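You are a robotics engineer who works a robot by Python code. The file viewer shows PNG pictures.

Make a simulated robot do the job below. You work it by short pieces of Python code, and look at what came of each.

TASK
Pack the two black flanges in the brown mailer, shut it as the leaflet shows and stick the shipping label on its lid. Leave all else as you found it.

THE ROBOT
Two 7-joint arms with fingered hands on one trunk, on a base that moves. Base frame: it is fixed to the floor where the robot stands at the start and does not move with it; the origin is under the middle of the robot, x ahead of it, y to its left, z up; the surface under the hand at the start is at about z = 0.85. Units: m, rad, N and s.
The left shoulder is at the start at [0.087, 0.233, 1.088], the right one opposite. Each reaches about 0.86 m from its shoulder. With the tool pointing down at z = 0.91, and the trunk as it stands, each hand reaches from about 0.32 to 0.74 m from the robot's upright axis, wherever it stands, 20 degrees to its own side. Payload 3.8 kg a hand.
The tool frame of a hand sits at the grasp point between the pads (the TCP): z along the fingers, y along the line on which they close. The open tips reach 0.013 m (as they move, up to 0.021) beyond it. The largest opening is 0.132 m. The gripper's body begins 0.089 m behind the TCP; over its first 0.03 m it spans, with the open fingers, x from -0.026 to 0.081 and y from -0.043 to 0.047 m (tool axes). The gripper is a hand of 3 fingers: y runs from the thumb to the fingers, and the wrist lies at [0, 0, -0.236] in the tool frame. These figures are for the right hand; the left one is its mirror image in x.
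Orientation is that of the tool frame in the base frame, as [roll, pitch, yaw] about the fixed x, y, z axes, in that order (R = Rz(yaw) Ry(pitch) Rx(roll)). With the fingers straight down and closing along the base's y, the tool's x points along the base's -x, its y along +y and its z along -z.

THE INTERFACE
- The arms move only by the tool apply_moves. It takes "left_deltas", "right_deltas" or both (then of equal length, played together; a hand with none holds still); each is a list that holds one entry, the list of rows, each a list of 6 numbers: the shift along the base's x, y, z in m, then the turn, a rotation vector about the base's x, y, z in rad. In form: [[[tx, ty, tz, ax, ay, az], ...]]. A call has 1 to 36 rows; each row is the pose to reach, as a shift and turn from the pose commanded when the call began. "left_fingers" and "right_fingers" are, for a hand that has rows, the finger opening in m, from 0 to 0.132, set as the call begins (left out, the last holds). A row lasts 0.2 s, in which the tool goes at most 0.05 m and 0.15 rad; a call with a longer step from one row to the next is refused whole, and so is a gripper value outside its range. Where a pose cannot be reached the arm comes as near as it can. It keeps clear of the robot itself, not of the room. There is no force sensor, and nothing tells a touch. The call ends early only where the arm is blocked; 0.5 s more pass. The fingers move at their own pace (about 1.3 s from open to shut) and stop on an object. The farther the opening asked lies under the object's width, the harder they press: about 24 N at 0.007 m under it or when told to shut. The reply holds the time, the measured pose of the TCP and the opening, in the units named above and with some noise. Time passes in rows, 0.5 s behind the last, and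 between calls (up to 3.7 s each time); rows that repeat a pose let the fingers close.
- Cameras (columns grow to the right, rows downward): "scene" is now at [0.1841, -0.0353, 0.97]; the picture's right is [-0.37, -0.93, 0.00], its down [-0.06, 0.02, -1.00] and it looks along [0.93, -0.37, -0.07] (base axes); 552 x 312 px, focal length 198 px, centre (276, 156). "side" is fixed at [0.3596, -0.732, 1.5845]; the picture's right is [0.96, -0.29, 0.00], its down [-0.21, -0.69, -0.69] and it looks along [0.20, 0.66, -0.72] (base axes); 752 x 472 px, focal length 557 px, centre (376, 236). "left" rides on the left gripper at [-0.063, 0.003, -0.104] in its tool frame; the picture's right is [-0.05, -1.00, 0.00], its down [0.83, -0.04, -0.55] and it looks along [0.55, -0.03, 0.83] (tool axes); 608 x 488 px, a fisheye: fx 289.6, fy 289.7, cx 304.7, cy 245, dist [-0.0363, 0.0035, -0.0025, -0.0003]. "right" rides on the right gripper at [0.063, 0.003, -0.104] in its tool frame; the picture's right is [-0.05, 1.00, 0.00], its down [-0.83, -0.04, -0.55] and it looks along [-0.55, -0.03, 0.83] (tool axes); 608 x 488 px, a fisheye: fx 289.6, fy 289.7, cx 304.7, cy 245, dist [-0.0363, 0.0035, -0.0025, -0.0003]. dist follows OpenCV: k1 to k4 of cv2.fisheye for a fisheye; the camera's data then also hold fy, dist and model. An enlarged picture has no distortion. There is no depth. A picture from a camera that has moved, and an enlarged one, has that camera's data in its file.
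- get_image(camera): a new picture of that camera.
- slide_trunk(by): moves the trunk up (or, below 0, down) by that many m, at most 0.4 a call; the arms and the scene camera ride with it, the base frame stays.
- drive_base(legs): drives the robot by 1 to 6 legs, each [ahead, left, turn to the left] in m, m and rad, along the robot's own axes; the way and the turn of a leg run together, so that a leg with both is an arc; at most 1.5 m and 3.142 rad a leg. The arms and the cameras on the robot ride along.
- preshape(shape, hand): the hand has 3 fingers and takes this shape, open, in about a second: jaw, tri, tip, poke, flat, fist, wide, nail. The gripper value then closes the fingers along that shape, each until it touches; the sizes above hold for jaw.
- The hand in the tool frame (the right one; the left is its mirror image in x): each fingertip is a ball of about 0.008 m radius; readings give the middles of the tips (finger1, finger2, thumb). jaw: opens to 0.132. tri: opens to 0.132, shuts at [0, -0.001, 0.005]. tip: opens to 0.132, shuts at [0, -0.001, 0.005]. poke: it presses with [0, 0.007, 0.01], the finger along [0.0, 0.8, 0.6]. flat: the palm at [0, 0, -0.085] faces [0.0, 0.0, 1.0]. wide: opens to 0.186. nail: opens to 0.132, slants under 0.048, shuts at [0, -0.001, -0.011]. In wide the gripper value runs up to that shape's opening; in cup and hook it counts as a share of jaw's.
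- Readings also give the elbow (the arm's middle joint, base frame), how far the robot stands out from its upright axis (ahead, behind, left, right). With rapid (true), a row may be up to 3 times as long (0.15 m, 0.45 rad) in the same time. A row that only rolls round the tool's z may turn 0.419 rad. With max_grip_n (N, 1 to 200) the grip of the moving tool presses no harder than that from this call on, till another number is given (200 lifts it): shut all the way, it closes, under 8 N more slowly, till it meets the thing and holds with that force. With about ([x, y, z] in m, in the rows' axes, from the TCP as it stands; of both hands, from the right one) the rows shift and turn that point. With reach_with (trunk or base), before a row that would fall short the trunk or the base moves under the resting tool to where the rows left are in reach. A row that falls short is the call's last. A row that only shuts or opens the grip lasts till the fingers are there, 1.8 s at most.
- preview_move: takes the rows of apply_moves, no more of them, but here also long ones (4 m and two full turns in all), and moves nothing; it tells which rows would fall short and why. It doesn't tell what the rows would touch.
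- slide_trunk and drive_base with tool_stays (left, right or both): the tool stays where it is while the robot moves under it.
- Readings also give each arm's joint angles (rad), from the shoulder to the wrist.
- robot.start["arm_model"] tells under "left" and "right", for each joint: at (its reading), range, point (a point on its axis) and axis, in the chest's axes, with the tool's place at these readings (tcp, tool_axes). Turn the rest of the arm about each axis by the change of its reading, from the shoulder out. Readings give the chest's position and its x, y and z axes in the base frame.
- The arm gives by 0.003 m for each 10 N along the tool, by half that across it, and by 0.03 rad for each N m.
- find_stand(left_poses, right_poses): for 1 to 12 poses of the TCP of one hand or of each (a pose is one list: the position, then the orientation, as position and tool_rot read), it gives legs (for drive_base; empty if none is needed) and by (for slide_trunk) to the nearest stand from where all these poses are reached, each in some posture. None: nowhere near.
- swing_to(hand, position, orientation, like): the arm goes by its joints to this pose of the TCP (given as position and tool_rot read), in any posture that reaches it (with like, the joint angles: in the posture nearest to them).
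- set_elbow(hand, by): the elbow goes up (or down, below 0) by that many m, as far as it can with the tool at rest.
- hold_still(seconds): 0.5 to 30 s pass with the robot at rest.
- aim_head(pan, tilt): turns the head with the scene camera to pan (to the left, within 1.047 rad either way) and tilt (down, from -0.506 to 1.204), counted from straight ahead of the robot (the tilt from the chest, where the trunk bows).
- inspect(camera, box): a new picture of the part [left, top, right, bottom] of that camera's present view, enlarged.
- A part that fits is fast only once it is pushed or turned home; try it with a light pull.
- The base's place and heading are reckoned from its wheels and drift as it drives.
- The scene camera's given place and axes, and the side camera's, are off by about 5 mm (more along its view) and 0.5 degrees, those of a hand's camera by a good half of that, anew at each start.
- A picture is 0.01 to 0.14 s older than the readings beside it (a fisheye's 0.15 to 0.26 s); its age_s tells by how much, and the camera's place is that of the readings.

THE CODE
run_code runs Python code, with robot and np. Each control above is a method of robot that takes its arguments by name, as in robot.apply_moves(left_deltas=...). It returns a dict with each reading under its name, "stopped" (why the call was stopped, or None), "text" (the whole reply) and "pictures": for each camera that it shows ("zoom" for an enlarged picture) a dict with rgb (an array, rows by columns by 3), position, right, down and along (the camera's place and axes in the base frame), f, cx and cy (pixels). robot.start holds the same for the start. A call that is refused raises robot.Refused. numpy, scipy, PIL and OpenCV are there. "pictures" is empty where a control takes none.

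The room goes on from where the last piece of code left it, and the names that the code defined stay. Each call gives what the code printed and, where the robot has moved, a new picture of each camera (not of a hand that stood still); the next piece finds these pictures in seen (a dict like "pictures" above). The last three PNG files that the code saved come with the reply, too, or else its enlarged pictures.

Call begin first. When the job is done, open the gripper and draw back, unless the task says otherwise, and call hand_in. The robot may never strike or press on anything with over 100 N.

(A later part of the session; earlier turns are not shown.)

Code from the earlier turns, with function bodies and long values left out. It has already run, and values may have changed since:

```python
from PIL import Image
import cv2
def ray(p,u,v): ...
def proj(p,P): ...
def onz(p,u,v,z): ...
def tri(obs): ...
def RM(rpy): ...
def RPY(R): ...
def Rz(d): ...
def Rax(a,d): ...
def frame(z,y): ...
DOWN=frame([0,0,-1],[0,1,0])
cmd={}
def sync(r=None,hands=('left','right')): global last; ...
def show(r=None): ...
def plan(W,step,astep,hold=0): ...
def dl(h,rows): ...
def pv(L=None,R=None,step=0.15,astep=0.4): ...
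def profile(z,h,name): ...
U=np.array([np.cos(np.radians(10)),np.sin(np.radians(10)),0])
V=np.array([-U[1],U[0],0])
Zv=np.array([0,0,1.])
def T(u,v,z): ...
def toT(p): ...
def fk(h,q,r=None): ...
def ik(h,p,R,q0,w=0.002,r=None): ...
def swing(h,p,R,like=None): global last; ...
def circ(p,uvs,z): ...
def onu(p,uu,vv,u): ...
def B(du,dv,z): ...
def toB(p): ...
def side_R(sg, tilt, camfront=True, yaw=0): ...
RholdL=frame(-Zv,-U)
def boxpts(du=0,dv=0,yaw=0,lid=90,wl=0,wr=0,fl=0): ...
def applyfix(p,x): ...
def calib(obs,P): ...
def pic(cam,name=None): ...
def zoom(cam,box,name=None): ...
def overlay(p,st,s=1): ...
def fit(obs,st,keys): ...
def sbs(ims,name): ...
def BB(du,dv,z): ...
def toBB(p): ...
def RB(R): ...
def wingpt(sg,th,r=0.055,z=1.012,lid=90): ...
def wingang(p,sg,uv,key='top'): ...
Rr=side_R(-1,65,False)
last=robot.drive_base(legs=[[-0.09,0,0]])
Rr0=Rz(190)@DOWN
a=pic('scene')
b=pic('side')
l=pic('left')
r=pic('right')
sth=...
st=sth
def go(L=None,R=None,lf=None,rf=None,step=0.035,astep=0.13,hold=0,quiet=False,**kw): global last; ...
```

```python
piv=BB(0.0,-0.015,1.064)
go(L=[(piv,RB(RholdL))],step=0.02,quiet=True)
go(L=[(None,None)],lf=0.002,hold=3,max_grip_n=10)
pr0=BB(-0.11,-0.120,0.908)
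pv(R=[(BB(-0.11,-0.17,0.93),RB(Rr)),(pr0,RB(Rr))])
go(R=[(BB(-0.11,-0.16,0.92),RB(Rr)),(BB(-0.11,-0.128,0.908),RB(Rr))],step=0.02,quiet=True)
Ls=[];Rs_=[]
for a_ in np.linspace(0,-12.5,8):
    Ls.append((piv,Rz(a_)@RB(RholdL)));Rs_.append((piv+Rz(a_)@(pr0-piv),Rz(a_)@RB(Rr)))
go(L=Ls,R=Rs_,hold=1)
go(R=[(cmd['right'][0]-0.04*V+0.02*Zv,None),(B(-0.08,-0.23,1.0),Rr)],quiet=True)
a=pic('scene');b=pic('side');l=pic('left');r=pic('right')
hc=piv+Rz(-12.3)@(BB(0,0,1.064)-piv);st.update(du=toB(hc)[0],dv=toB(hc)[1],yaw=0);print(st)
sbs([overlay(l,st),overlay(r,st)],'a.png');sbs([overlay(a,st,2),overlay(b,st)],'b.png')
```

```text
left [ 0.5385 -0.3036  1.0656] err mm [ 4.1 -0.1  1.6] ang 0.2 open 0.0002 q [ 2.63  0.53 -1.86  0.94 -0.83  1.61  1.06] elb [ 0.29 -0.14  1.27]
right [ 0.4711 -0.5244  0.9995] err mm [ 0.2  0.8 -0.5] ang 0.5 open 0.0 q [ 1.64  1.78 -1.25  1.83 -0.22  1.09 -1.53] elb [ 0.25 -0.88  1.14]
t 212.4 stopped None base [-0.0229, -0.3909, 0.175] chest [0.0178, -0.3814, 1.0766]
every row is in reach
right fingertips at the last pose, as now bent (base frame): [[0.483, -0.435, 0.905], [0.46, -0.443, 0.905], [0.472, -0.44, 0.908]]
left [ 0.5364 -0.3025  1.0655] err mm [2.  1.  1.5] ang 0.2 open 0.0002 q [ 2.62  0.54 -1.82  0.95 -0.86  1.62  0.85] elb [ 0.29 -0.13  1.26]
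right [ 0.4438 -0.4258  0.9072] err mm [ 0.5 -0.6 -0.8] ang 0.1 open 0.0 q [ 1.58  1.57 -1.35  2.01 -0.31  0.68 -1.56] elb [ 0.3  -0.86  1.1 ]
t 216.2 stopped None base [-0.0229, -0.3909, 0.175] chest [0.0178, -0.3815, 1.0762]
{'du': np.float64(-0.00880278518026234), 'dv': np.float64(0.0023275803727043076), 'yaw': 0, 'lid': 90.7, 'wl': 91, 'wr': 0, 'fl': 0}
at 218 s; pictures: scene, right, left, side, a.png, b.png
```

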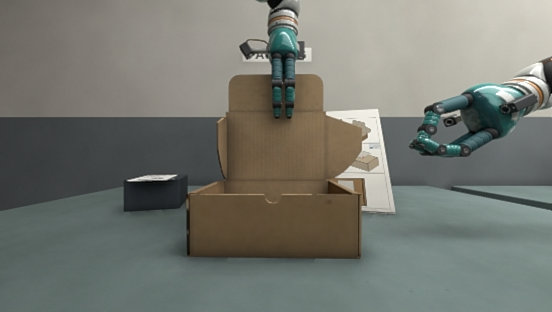

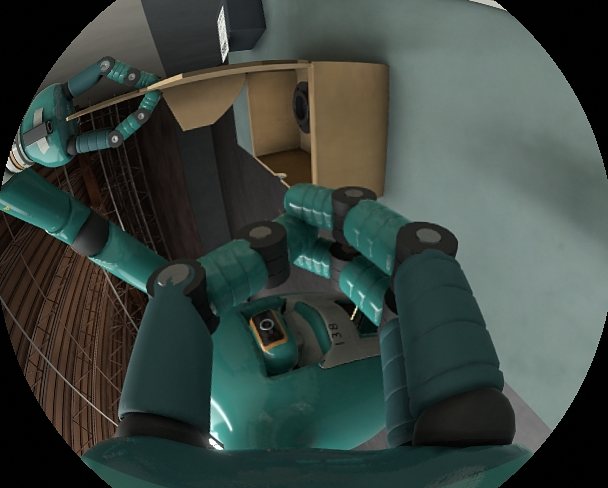

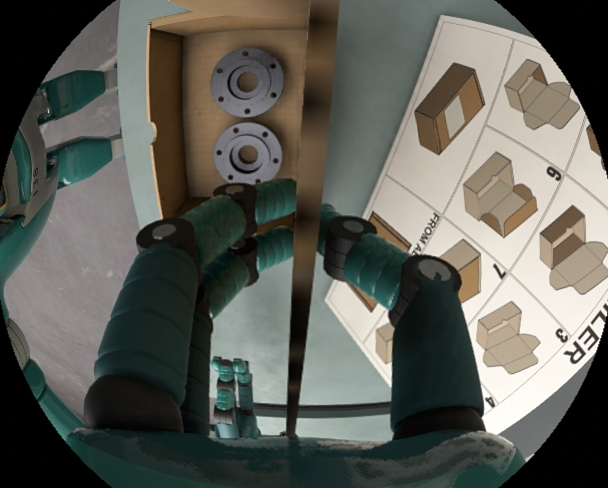

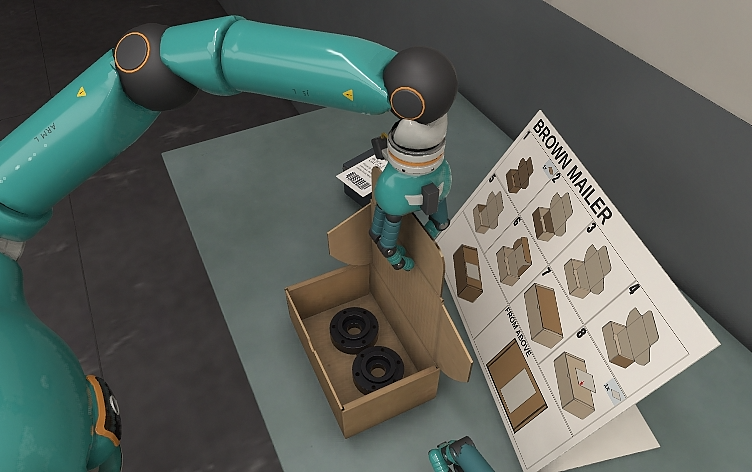

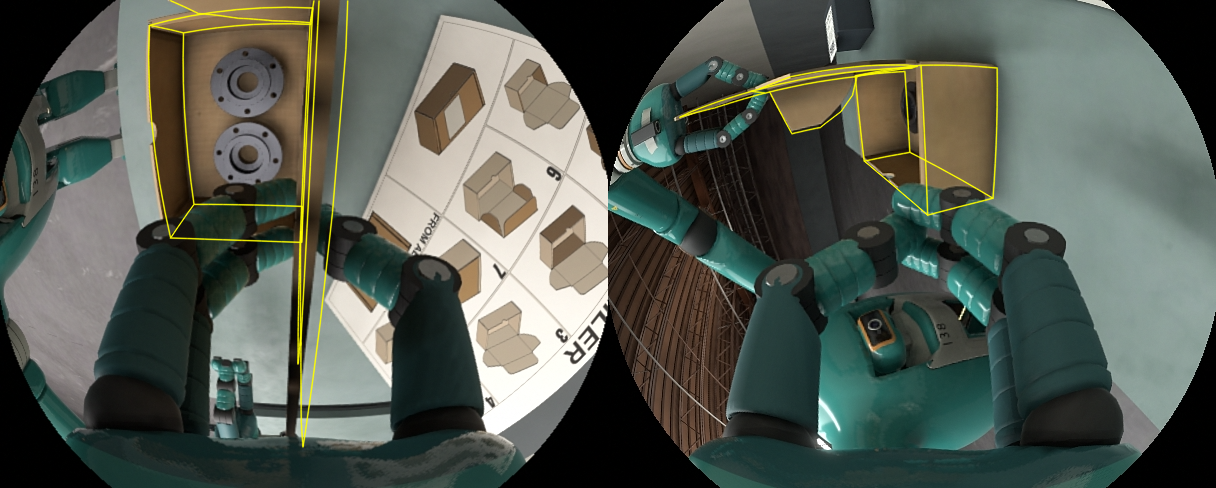

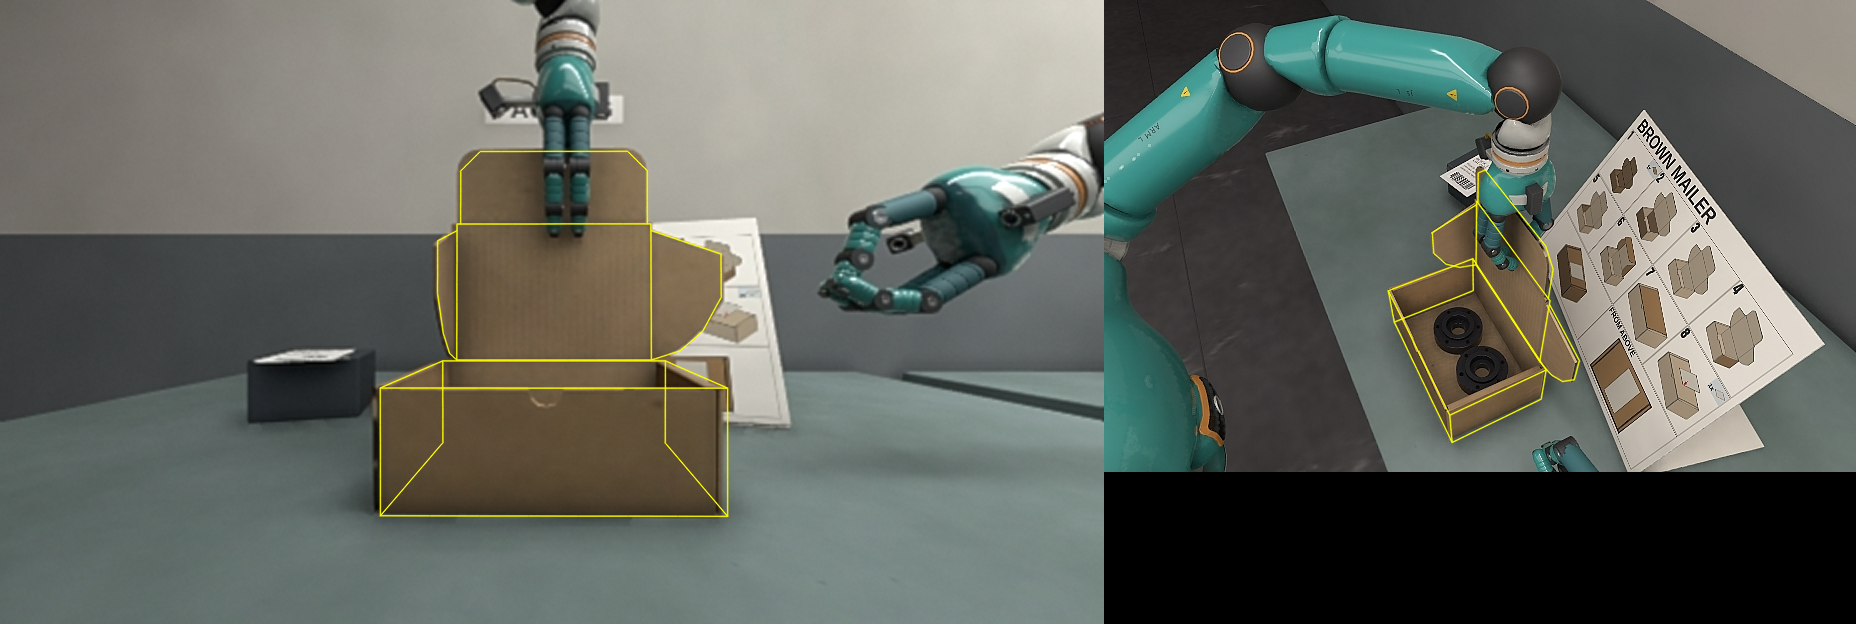

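```python
st.update(du=-0.009,dv=0.0028,yaw=-0.8)
go(L=[(None,None)],lf=0.0,hold=2,max_grip_n=200,quiet=True)
go(L=[(cmd['left'][0]-0.0065*Zv,None)],step=0.003,hold=1)
pv(R=[(BB(0.035,-0.21,1.012),RB(Rr)),(wingpt(-1,0)+0.01*U,RB(Rr)),(wingpt(-1,90),RB(Rr)),(wingpt(-1,132),RB(Rr))])
go(R=[(BB(0.035,-0.21,1.012),RB(Rr)),(wingpt(-1,0)+0.01*U,RB(Rr))],step=0.02,quiet=True)
go(R=[(wingpt(-1,th),RB(Rr)) for th in range(0,61,5)],hold=1)
a=pic('scene');b=pic('side')
s2={**st,'wr':60}
sbs([overlay(a,s2,2),overlay(b,s2)],'b.png')
```

```text
left [ 0.5352 -0.3039  1.0641] err mm [ 0.8 -0.4  6.6] ang 0.4 open 0.0002 q [ 2.61  0.55 -1.83  0.97 -0.86  1.61  0.86] elb [ 0.3  -0.13  1.27]
right [ 0.4998 -0.5295  1.0016] err mm [-2.3  0.4  1.6] ang 0.2 open 0.0 q [ 1.64  1.7  -1.25  1.69 -0.23  1.15 -1.54] elb [ 0.27 -0.87  1.14]
t 219.5 stopped None base [-0.0229, -0.3909, 0.175] chest [0.0172, -0.3827, 1.0789]
every row is in reach
right fingertips at the last pose, as now bent (base frame): [[0.502, -0.365, 1.009], [0.478, -0.367, 1.009], [0.49, -0.367, 1.012]]
left [ 0.5351 -0.3039  1.064 ] err mm [ 0.7 -0.4  6.5] ang 0.4 open 0.0002 q [ 2.6   0.55 -1.83  0.97 -0.86  1.6   0.86] elb [ 0.29 -0.13  1.27]
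right [ 0.5165 -0.4314  1.0113] err mm [ 0.3 -0.3 -0.7] ang 0.1 open 0.0 q [ 1.75  1.5  -1.25  1.71 -0.35  0.96 -1.34] elb [ 0.32 -0.84  1.13]
t 225.7 stopped None base [-0.0229, -0.3909, 0.175] chest [0.0155, -0.3831, 1.0808]
at 226 s; pictures: scene, right, side, b.png
```

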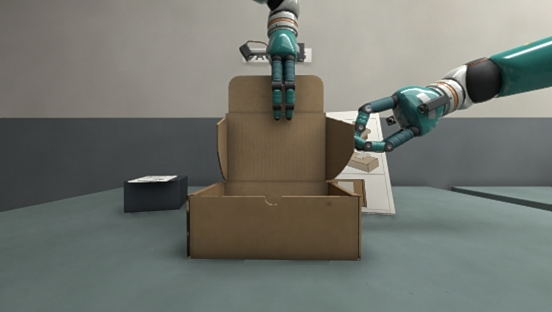

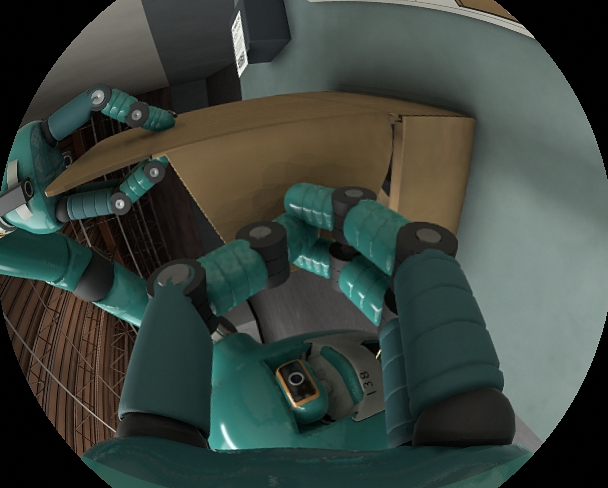

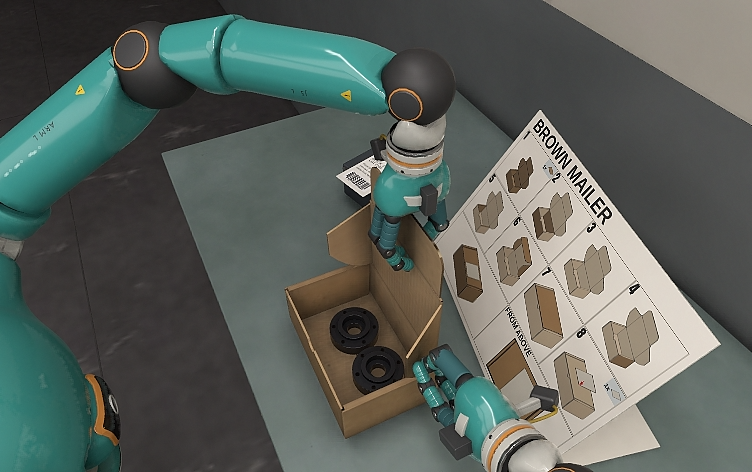

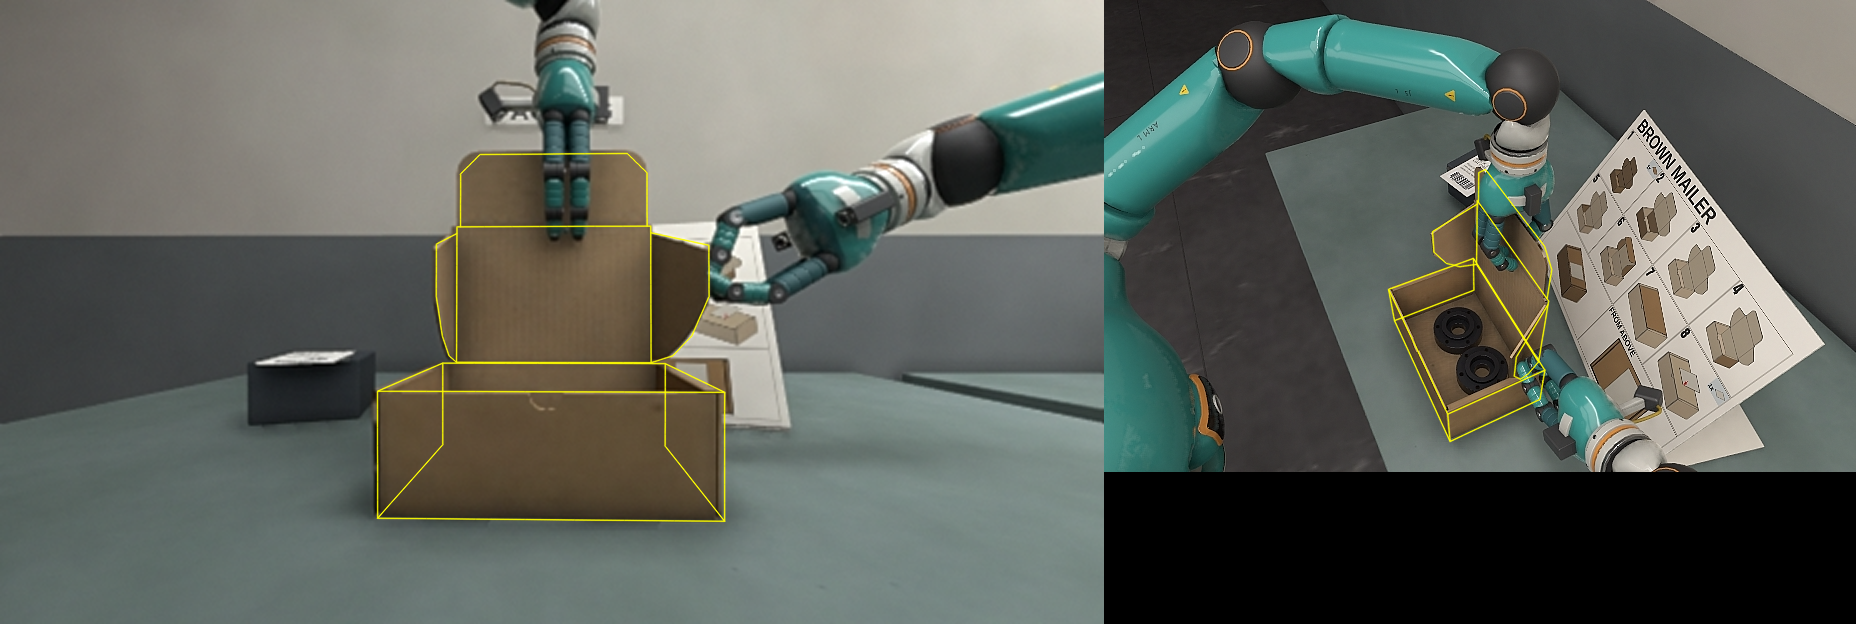

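```python
go(R=[(wingpt(-1,th),RB(Rr)) for th in range(65,126,5)],hold=3)
go(R=[(wingpt(-1,th),RB(Rr)) for th in range(110,59,-10)],hold=2,quiet=True)
st['wr']=90
z0=zoom('scene',[180,100,370,210]);Image.fromarray(overlay(z0,st,2)).save('a.png');Image.fromarray(cv2.resize(z0['rgb'],None,fx=2,fy=2,interpolation=cv2.INTER_CUBIC)).save('b.png')
z1=zoom('side',[280,200,480,420]);Image.fromarray(overlay(z1,st,1)).save('c.png')
```

```text
left [ 0.5355 -0.3038  1.064 ] err mm [ 1.1 -0.3  6.5] ang 0.4 open 0.0002 q [ 2.59  0.54 -1.83  0.98 -0.86  1.59  0.86] elb [ 0.29 -0.13  1.27]
right [ 0.4894 -0.376   1.0115] err mm [ 0.8 -0.5 -0.5] ang 0.1 open 0.0 q [ 1.78  1.43 -1.28  1.84 -0.42  0.78 -1.22] elb [ 0.34 -0.82  1.13]
t 228.9 stopped None base [-0.0229, -0.3909, 0.175] chest [0.0143, -0.3816, 1.0839]
at 231 s; pictures: scene, side, a.png, b.png, c.png
```

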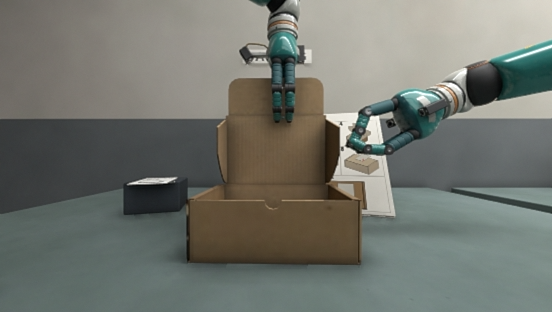

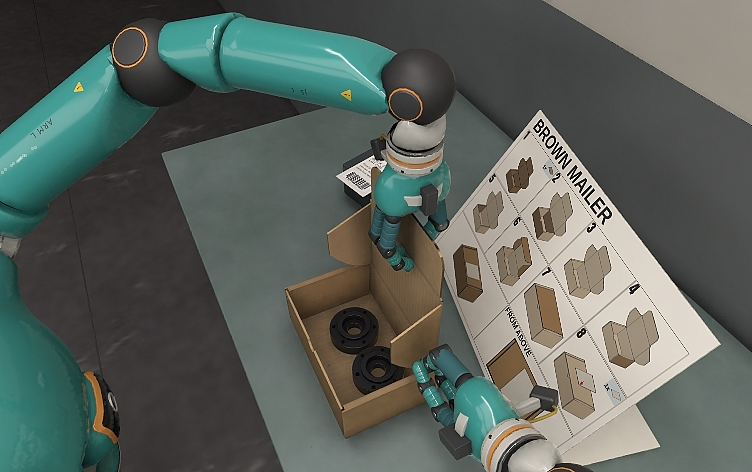

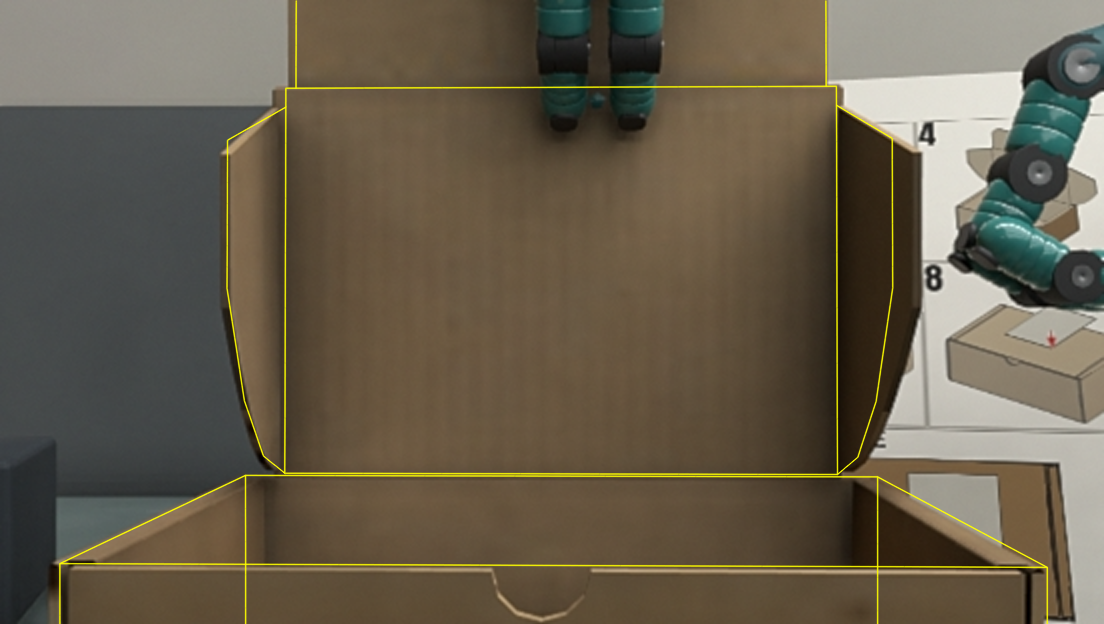

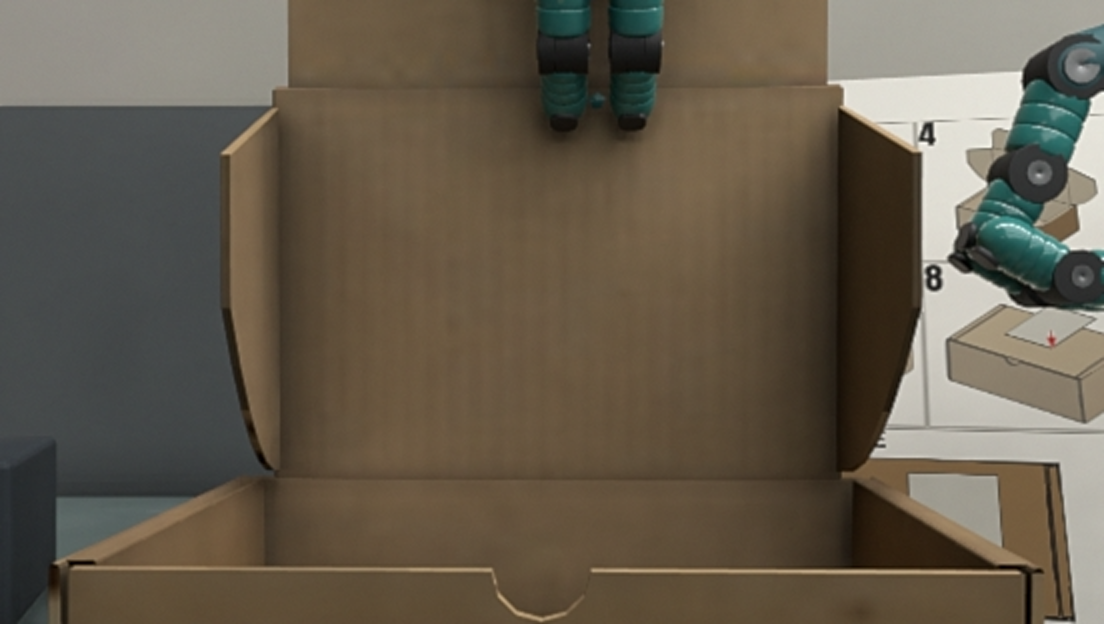

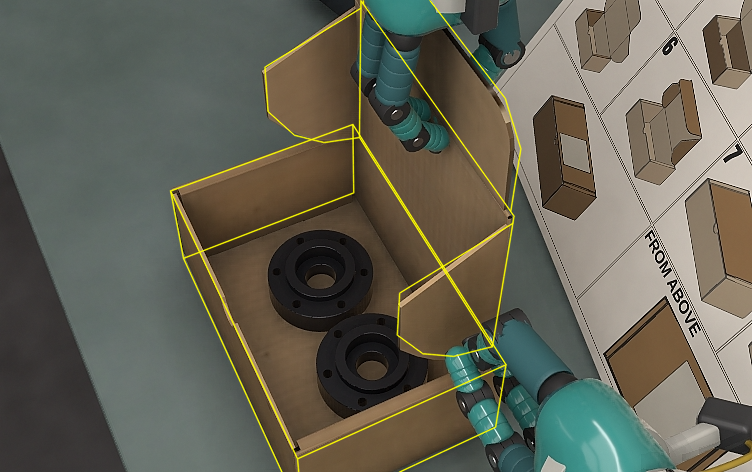

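```python
go(R=[(wingpt(-1,th),RB(Rr)) for th in list(range(70,121,10))+[125,129,132]],hold=3)
go(R=[(wingpt(-1,th),RB(Rr)) for th in range(110,59,-10)],hold=2,quiet=True)
z0=zoom('scene',[180,100,370,210]);Image.fromarray(overlay(z0,st,2)).save('a.png')
```

```text
left [ 0.5357 -0.3041  1.0636] err mm [ 1.3 -0.6  6.1] ang 0.5 open 0.0002 q [ 2.57  0.54 -1.83  0.98 -0.87  1.58  0.86] elb [ 0.29 -0.13  1.27]
right [ 0.4904 -0.3692  1.0118] err mm [ 1.1  0.  -0.2] ang 0.1 open 0.0 q [ 1.75  1.4  -1.26  1.83 -0.45  0.77 -1.21] elb [ 0.34 -0.82  1.13]
t 233.1 stopped None base [-0.0229, -0.3909, 0.175] chest [0.0135, -0.3842, 1.0897]
at 235 s; pictures: scene, side, a.png
```

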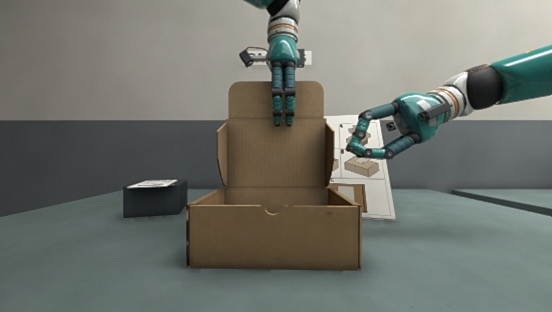

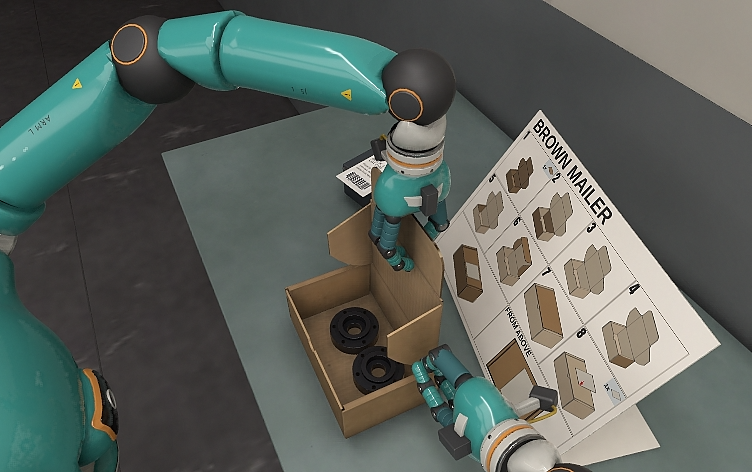

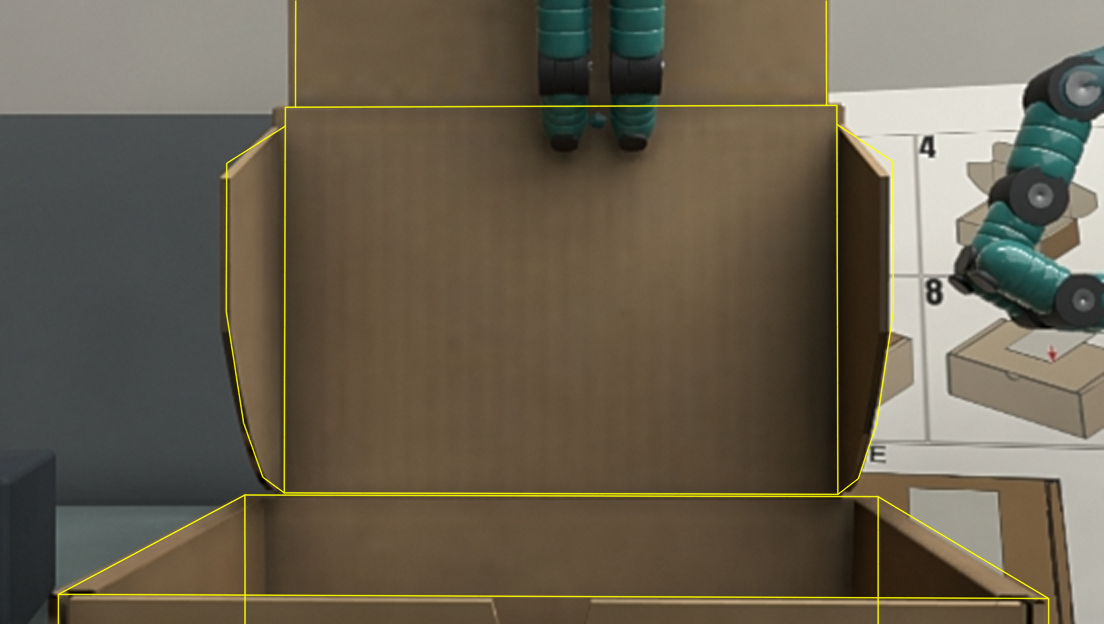

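```python
st['wr']=92
zg_=V*np.cos(np.radians(25))-Zv*np.sin(np.radians(25))
Rh=frame(zg_,U)
pg=BB(-0.068,-0.100,0.897)
pv(R=[(BB(-0.06,-0.21,1.0),RB(Rr)),(BB(-0.068,-0.20,0.95),RB(Rh)),(pg,RB(Rh))])
go(R=[(BB(-0.06,-0.21,1.0),RB(Rr)),(BB(-0.075,-0.19,0.95),RB(Rh))],quiet=True)
last=robot.preshape(shape='wide',hand='right'); print(last['right_fingertips'],last['right_opening'])
go(R=[(BB(-0.07,-0.16,0.925),RB(Rh))],rf=0.17,hold=2);print(last['right_fingertips'])
```

```text
every row is in reach
right fingertips at the last pose, as now bent (base frame): [[0.482, -0.389, 0.906], [0.483, -0.398, 0.884], [0.48, -0.396, 0.896]]
[[0.0129, 0.0969, -0.0091], [-0.0116, 0.0935, -0.0061], [-0.0002, -0.0947, -0.009]] 0.1447
left [ 0.5363 -0.3027  1.0633] err mm [1.9 0.8 5.8] ang 0.5 open 0.0003 q [ 2.56  0.54 -1.83  0.98 -0.87  1.58  0.86] elb [ 0.29 -0.13  1.27]
right [ 0.4885 -0.4567  0.9231] err mm [ 0.4  0.7 -1.9] ang 0.3 open 0.171 q [ 1.13  1.42 -0.77  1.78 -0.59  0.94 -2.93] elb [ 0.3  -0.86  1.05]
t 240.9 stopped None base [-0.0229, -0.3909, 0.175] chest [0.0118, -0.3829, 1.0912]
[[0.0122, 0.0912, -0.0057], [-0.0121, 0.0918, -0.0074], [-0.0008, -0.0922, -0.0083]]
at 241 s; pictures: scene, right, side
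```

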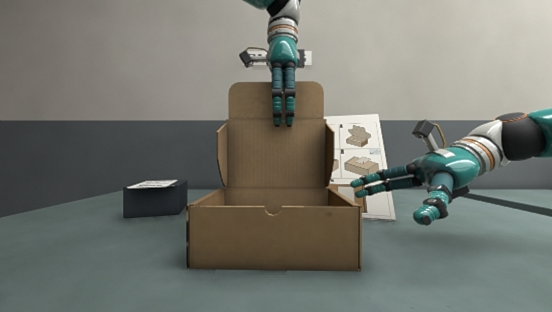

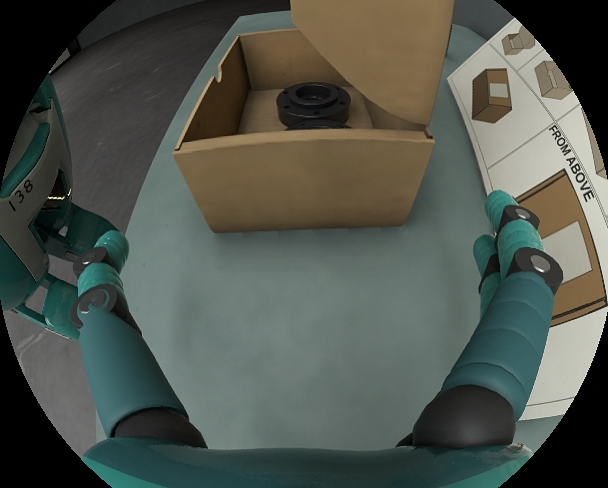

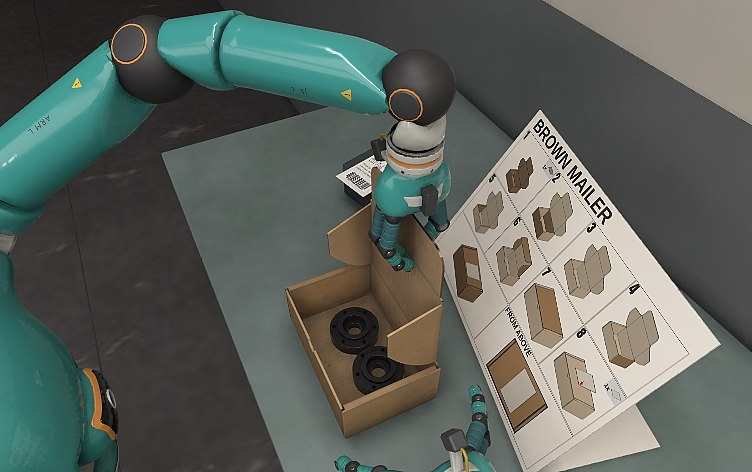

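```python
r=pic('right')
st=fit([(r,'FRt',174,152),(r,'BRt',435,139),(r,'FLt',239,33),(r,'FRb',213,233),(r,'BRb',406,226)],st,['du','dv','yaw'])
pg=BB(-0.068,-0.094,0.897)
go(R=[(pg,RB(Rh))],step=0.015,quiet=True)
go(R=[(None,None)],rf=0.12,hold=4,max_grip_n=10);print(last['right_fingertips'])
go(L=[(cmd['left'][0]+0.006*Zv,None)],step=0.003,quiet=True)
go(L=[(None,None)],lf=0.02,hold=2,quiet=True)
go(L=[(BB(0.001,0.0,1.124),RB(RholdL))],step=0.02,hold=1)
r=pic('right');Image.fromarray(overlay(r,st)).save('a.png')
z0=zoom('scene',[190,20,370,160]);Image.fromarray(overlay(z0,st,2)).save('b.png')
```

```text
{'du': -0.0076, 'dv': -0.0001, 'yaw': -1.2579, 'lid': 90.7, 'wl': 91, 'wr': 92, 'fl': 0} [ 3.5  1.4 -2.9  3.1  0.2  2.7  3.4 -0.1 -4.  -0.5]
left [ 0.5361 -0.3027  1.0632] err mm [1.7 0.8 5.7] ang 0.4 open 0.0006 q [ 2.57  0.54 -1.83  0.98 -0.87  1.58  0.86] elb [ 0.29 -0.13  1.27]
right [ 0.4831 -0.3959  0.8957] err mm [ 2.5 -1.8 -1.3] ang 0.3 open 0.1431 q [ 1.16  1.25 -0.79  1.82 -0.79  0.83 -2.77] elb [ 0.32 -0.83  1.02]
t 244.2 stopped None base [-0.0229, -0.3909, 0.175] chest [0.014, -0.3843, 1.0897]
[[0.0122, 0.0801, 0.0003], [-0.0123, 0.0779, 0.003], [0.0002, -0.0815, 0.0009]]
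left [ 0.5361 -0.2917  1.124 ] err mm [ 1.6 -1.   0. ] ang 0.3 open 0.0209 q [ 2.62  0.51 -1.8   0.79 -0.86  1.75  0.75] elb [ 0.29 -0.14  1.29]
right [ 0.4827 -0.3932  0.8949] err mm [ 2.1  0.9 -2.1] ang 0.2 open 0.144 q [ 1.16  1.25 -0.79  1.82 -0.79  0.83 -2.77] elb [ 0.32 -0.83  1.01]
t 248.0 stopped None base [-0.0229, -0.3909, 0.175] chest [0.0133, -0.3829, 1.0901]
at 248 s; pictures: scene, right, left, side, a.png, b.png
```

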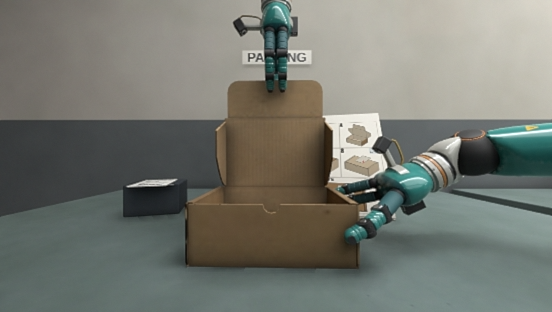

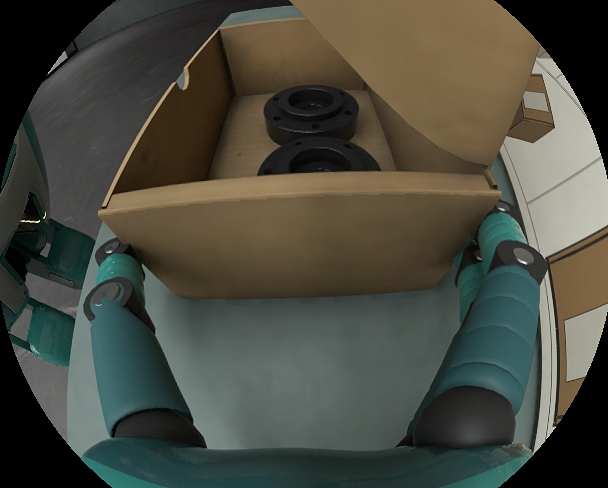

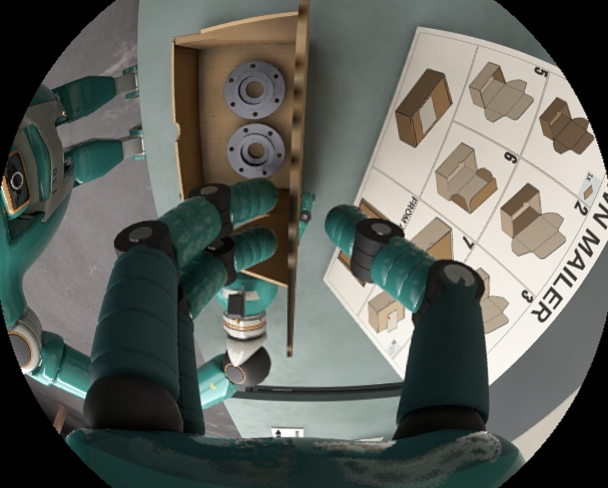

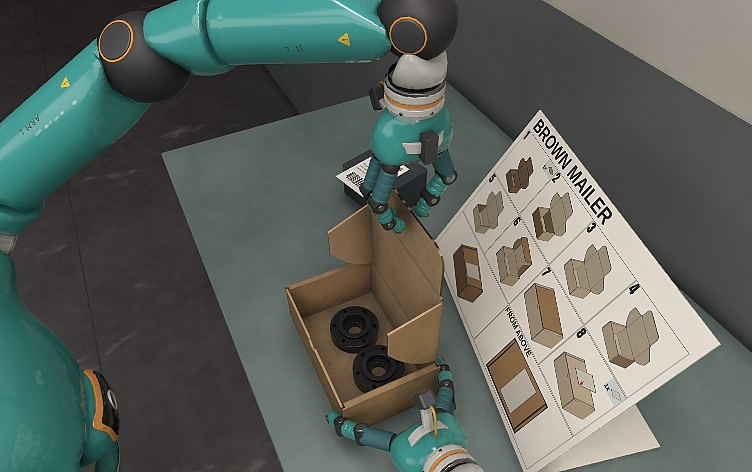

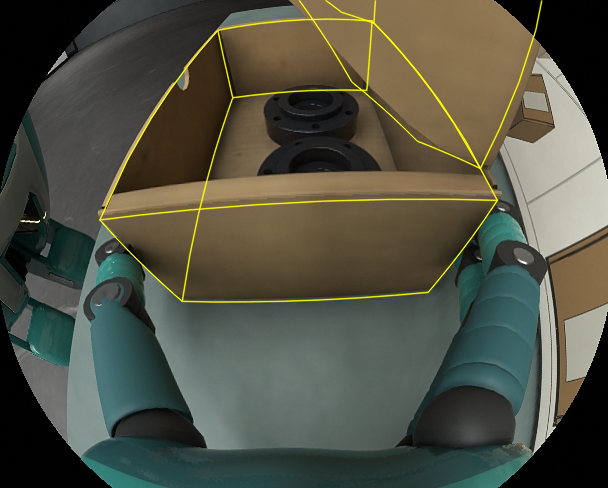

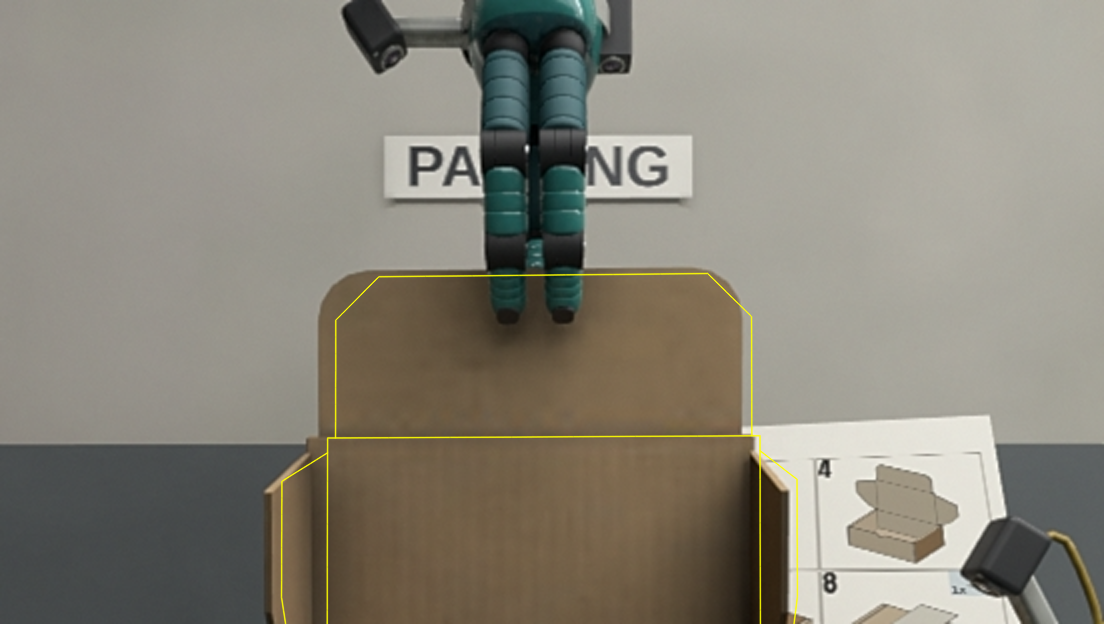

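```python
st.update(du=-0.008,dv=0.0035,yaw=-1.0)
def flapP(phi,th,r,off=0.0):
    p=np.radians(phi);a=np.radians(phi-th)
    K=np.array([-0.1325*np.cos(p),0.933+0.1325*np.sin(p)])
    return K+r*np.array([-np.cos(a),np.sin(a)])+off*np.array([np.cos(a+0)*0+np.sin(a),np.cos(a)])
def pinchpose(phi,th,lead,comp):
    P=flapP(phi,th,0.0545-comp);t=np.radians(90-(phi-th)+lead)
    z=np.array([np.sin(t),-np.cos(t)]);P=P-0.004*z
    return BB(P[0],-0.0035,P[1]),RB(frame(z[0]*U+z[1]*Zv,-U*np.cos(t)-Zv*np.sin(t)))
TR=[(90,0,0,0),(88,2,4,0),(86,4,8,0),(86,10,8,0.001),(87,16,6,0.002),(88,22,4,0.002),(89,28,2,0.002),(90,35,0,0.002),(91,42,0,0.002),(92,50,-2,0.001),(93,58,-4,0.001),(94,66,-6,0.001),(95,74,-8,0.001),(96,82,-10,0.001),(97,90,-12,0.001)]
pv(L=[pinchpose(*t) for t in TR])
go(L=[pinchpose(*TR[0])],lf=0.0,hold=3,max_grip_n=200)
go(L=[pinchpose(*t) for t in TR[1:8]],astep=0.07,hold=1);print(last['left_fingertips'])
b=pic('side');r=zoom('right',[100,0,560,240],'b.png')
z1=zoom('side',[270,130,500,400]);Image.fromarray(overlay(z1,{**st,'lid':90,'fl':35},1)).save('a.png')
```

```text
every row is in reach
left fingertips at the last pose, as now bent (base frame): [[0.491, -0.285, 1.054], [0.495, -0.309, 1.054], [0.504, -0.295, 1.089]]
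left [ 0.534  -0.2915  1.1258] err mm [ 1.  -0.6  1.8] ang 0.2 open 0.0 q [ 2.62  0.51 -1.8   0.79 -0.86  1.75  0.77] elb [ 0.29 -0.14  1.29]
right [ 0.4827 -0.3933  0.8949] err mm [ 2.1  0.8 -2.1] ang 0.2 open 0.144 q [ 1.16  1.25 -0.79  1.82 -0.79  0.83 -2.77] elb [ 0.32 -0.83  1.01]
t 249.3 stopped None base [-0.0229, -0.3909, 0.175] chest [0.0131, -0.3829, 1.0902]
left [ 0.5015 -0.2961  1.1174] err mm [ 0.5 -0.2  5.6] ang 0.7 open 0.0029 q [ 2.73  0.85 -1.7   1.78 -1.46  1.31  1.46] elb [ 0.23 -0.05  1.33]
right [ 0.4824 -0.3932  0.8949] err mm [ 1.8  0.9 -2.1] ang 0.2 open 0.1443 q [ 1.16  1.25 -0.79  1.81 -0.79  0.83 -2.77] elb [ 0.32 -0.83  1.01]
t 251.8 stopped None base [-0.0229, -0.3909, 0.175] chest [0.0125, -0.3832, 1.0918]
[[-0.0126, 0.0059, 0.0025], [0.0121, 0.0062, 0.0043], [-0.0002, -0.0097, 0.003]]
at 252 s; pictures: scene, left, side, b.png, a.png
```

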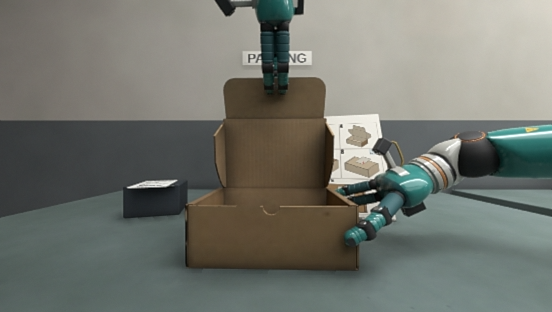

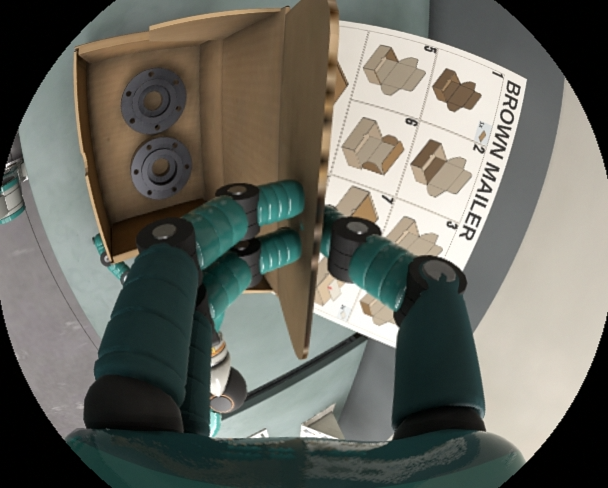

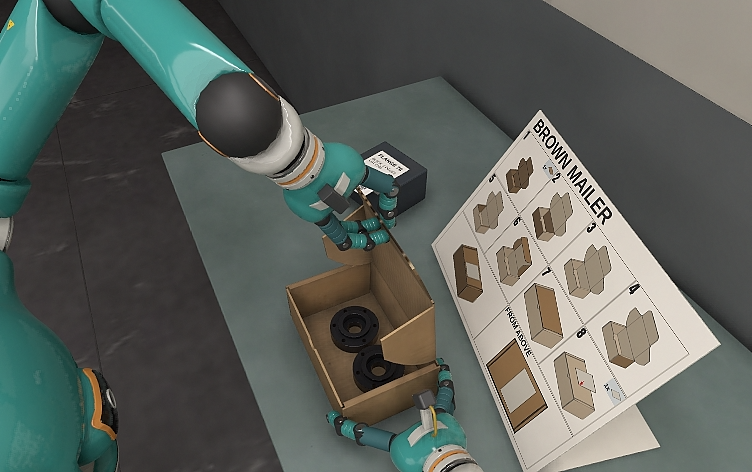

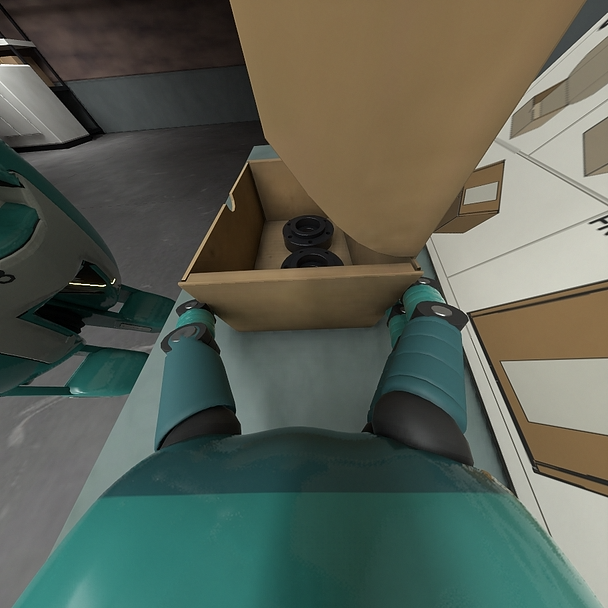

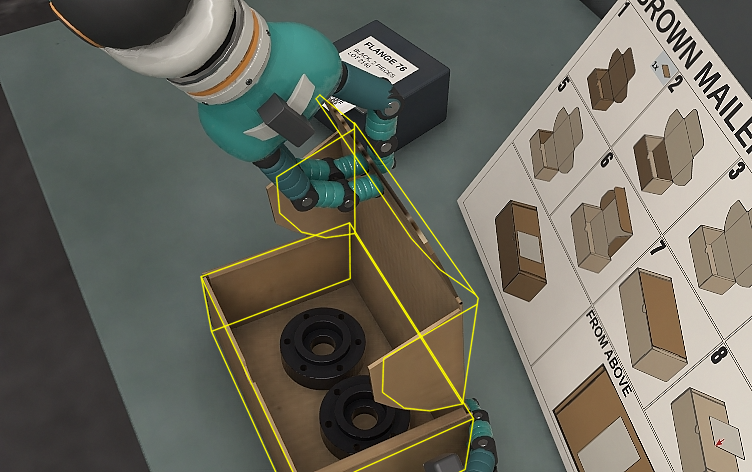

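```python
go(L=[pinchpose(*t) for t in TR[8:12]],astep=0.07,hold=1);print(last['left_fingertips'])
z1=zoom('side',[270,130,500,400]);Image.fromarray(overlay(z1,{**st,'lid':94,'fl':66},1)).save('a.png')
```

```text
left [ 0.4921 -0.2973  1.0966] err mm [-0.1  0.   4.1] ang 0.6 open 0.0029 q [ 2.66  0.84 -1.68  2.12 -1.98  1.42  1.9 ] elb [ 0.25 -0.05  1.31]
right [ 0.4824 -0.3931  0.895 ] err mm [ 1.8  1.  -2. ] ang 0.3 open 0.1439 q [ 1.16  1.25 -0.79  1.82 -0.79  0.83 -2.76] elb [ 0.32 -0.83  1.01]
t 253.8 stopped None base [-0.0229, -0.3909, 0.175] chest [0.0132, -0.3831, 1.0895]
[[-0.0118, 0.0057, 0.0047], [0.0121, 0.0062, 0.0043], [-0.0002, -0.0082, 0.0031]]
at 254 s; pictures: scene, left, side, a.png
```

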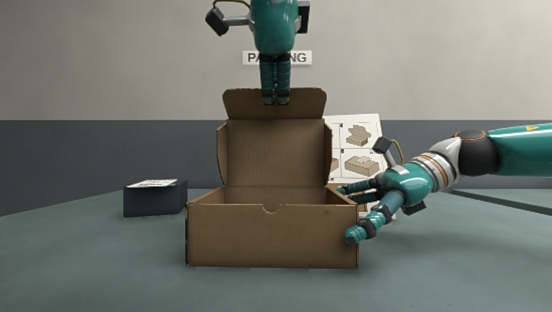

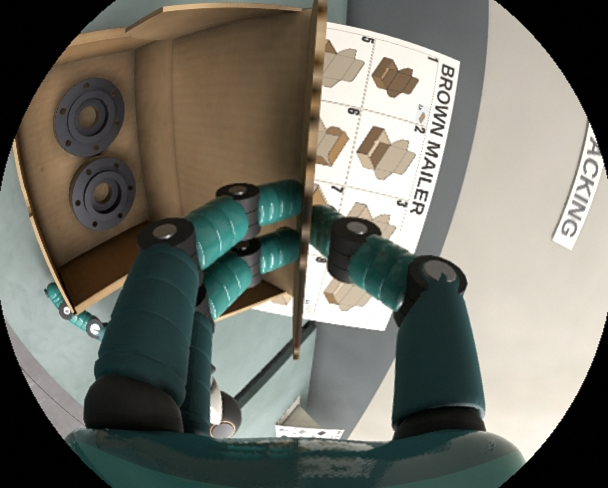

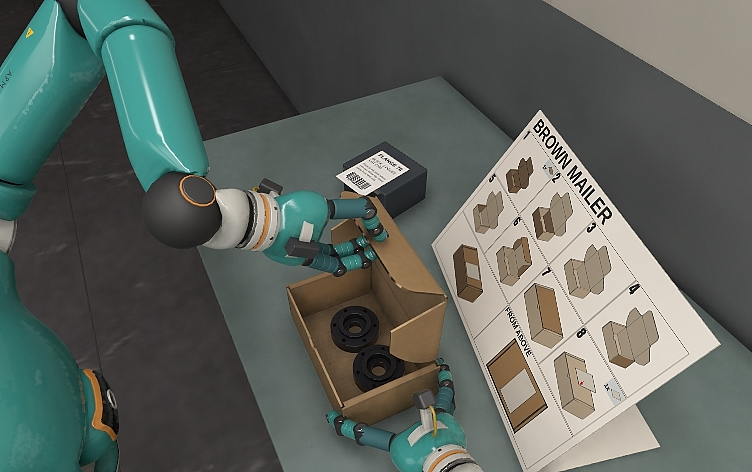

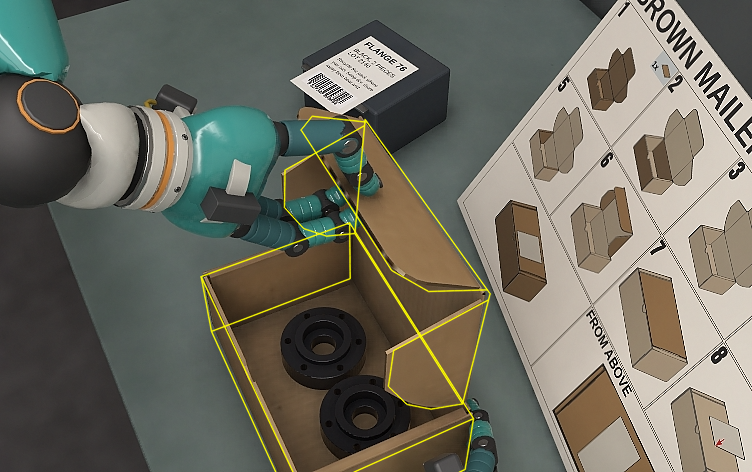

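```python
TR2=TR[12:]+[(98,99,-16,0.001)]
pv(L=[pinchpose(*t) for t in TR2])
go(L=[pinchpose(*t) for t in TR2],astep=0.07,hold=3)
z1=zoom('side',[270,130,500,400]);Image.fromarray(overlay(z1,{**st,'lid':98,'fl':96},1)).save('a.png')
go(L=[pinchpose(*t) for t in [(96,88,-12,0),(94,76,-8,0),(91,62,-6,-0.001)]],astep=0.08,quiet=True)
go(L=[(None,None)],lf=0.035,hold=3,quiet=True)
p,R_=cmd['left'];go(L=[(p-0.05*R_[:,2],R_)],step=0.02,hold=1)
z1=zoom('side',[270,130,500,400]);Image.fromarray(overlay(z1,{**st,'lid':91,'fl':62},1)).save('b.png')
```

```text
every row is in reach
left fingertips at the last pose, as now bent (base frame): [[0.496, -0.284, 1.058], [0.5, -0.308, 1.058], [0.501, -0.296, 1.072]]
left [ 0.495  -0.2966  1.0686] err mm [0.4 0.3 4.3] ang 0.5 open 0.0031 q [ 2.59  0.7  -1.84  2.28 -2.42  1.64  2.24] elb [ 0.27 -0.08  1.29]
right [ 0.4827 -0.3931  0.8949] err mm [ 2.1  1.  -2.1] ang 0.3 open 0.144 q [ 1.16  1.25 -0.79  1.82 -0.8   0.83 -2.77] elb [ 0.32 -0.83  1.02]
t 255.8 stopped None base [-0.0229, -0.3909, 0.175] chest [0.013, -0.3824, 1.0914]
left [ 0.4442 -0.3039  1.1225] err mm [ 0.5  1.1 -0.9] ang 0.4 open 0.0353 q [ 2.68  0.87 -1.53  2.2  -1.85  1.55  1.9 ] elb [ 0.24 -0.05  1.32]
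right [ 0.4831 -0.3934  0.8949] err mm [ 2.5  0.7 -2.1] ang 0.4 open 0.1417 q [ 1.16  1.25 -0.79  1.82 -0.8   0.83 -2.76] elb [ 0.32 -0.83  1.02]
t 260.4 stopped None base [-0.0229, -0.3909, 0.175] chest [0.0133, -0.3838, 1.0895]
at 260 s; pictures: scene, left, side, a.png, b.png
```

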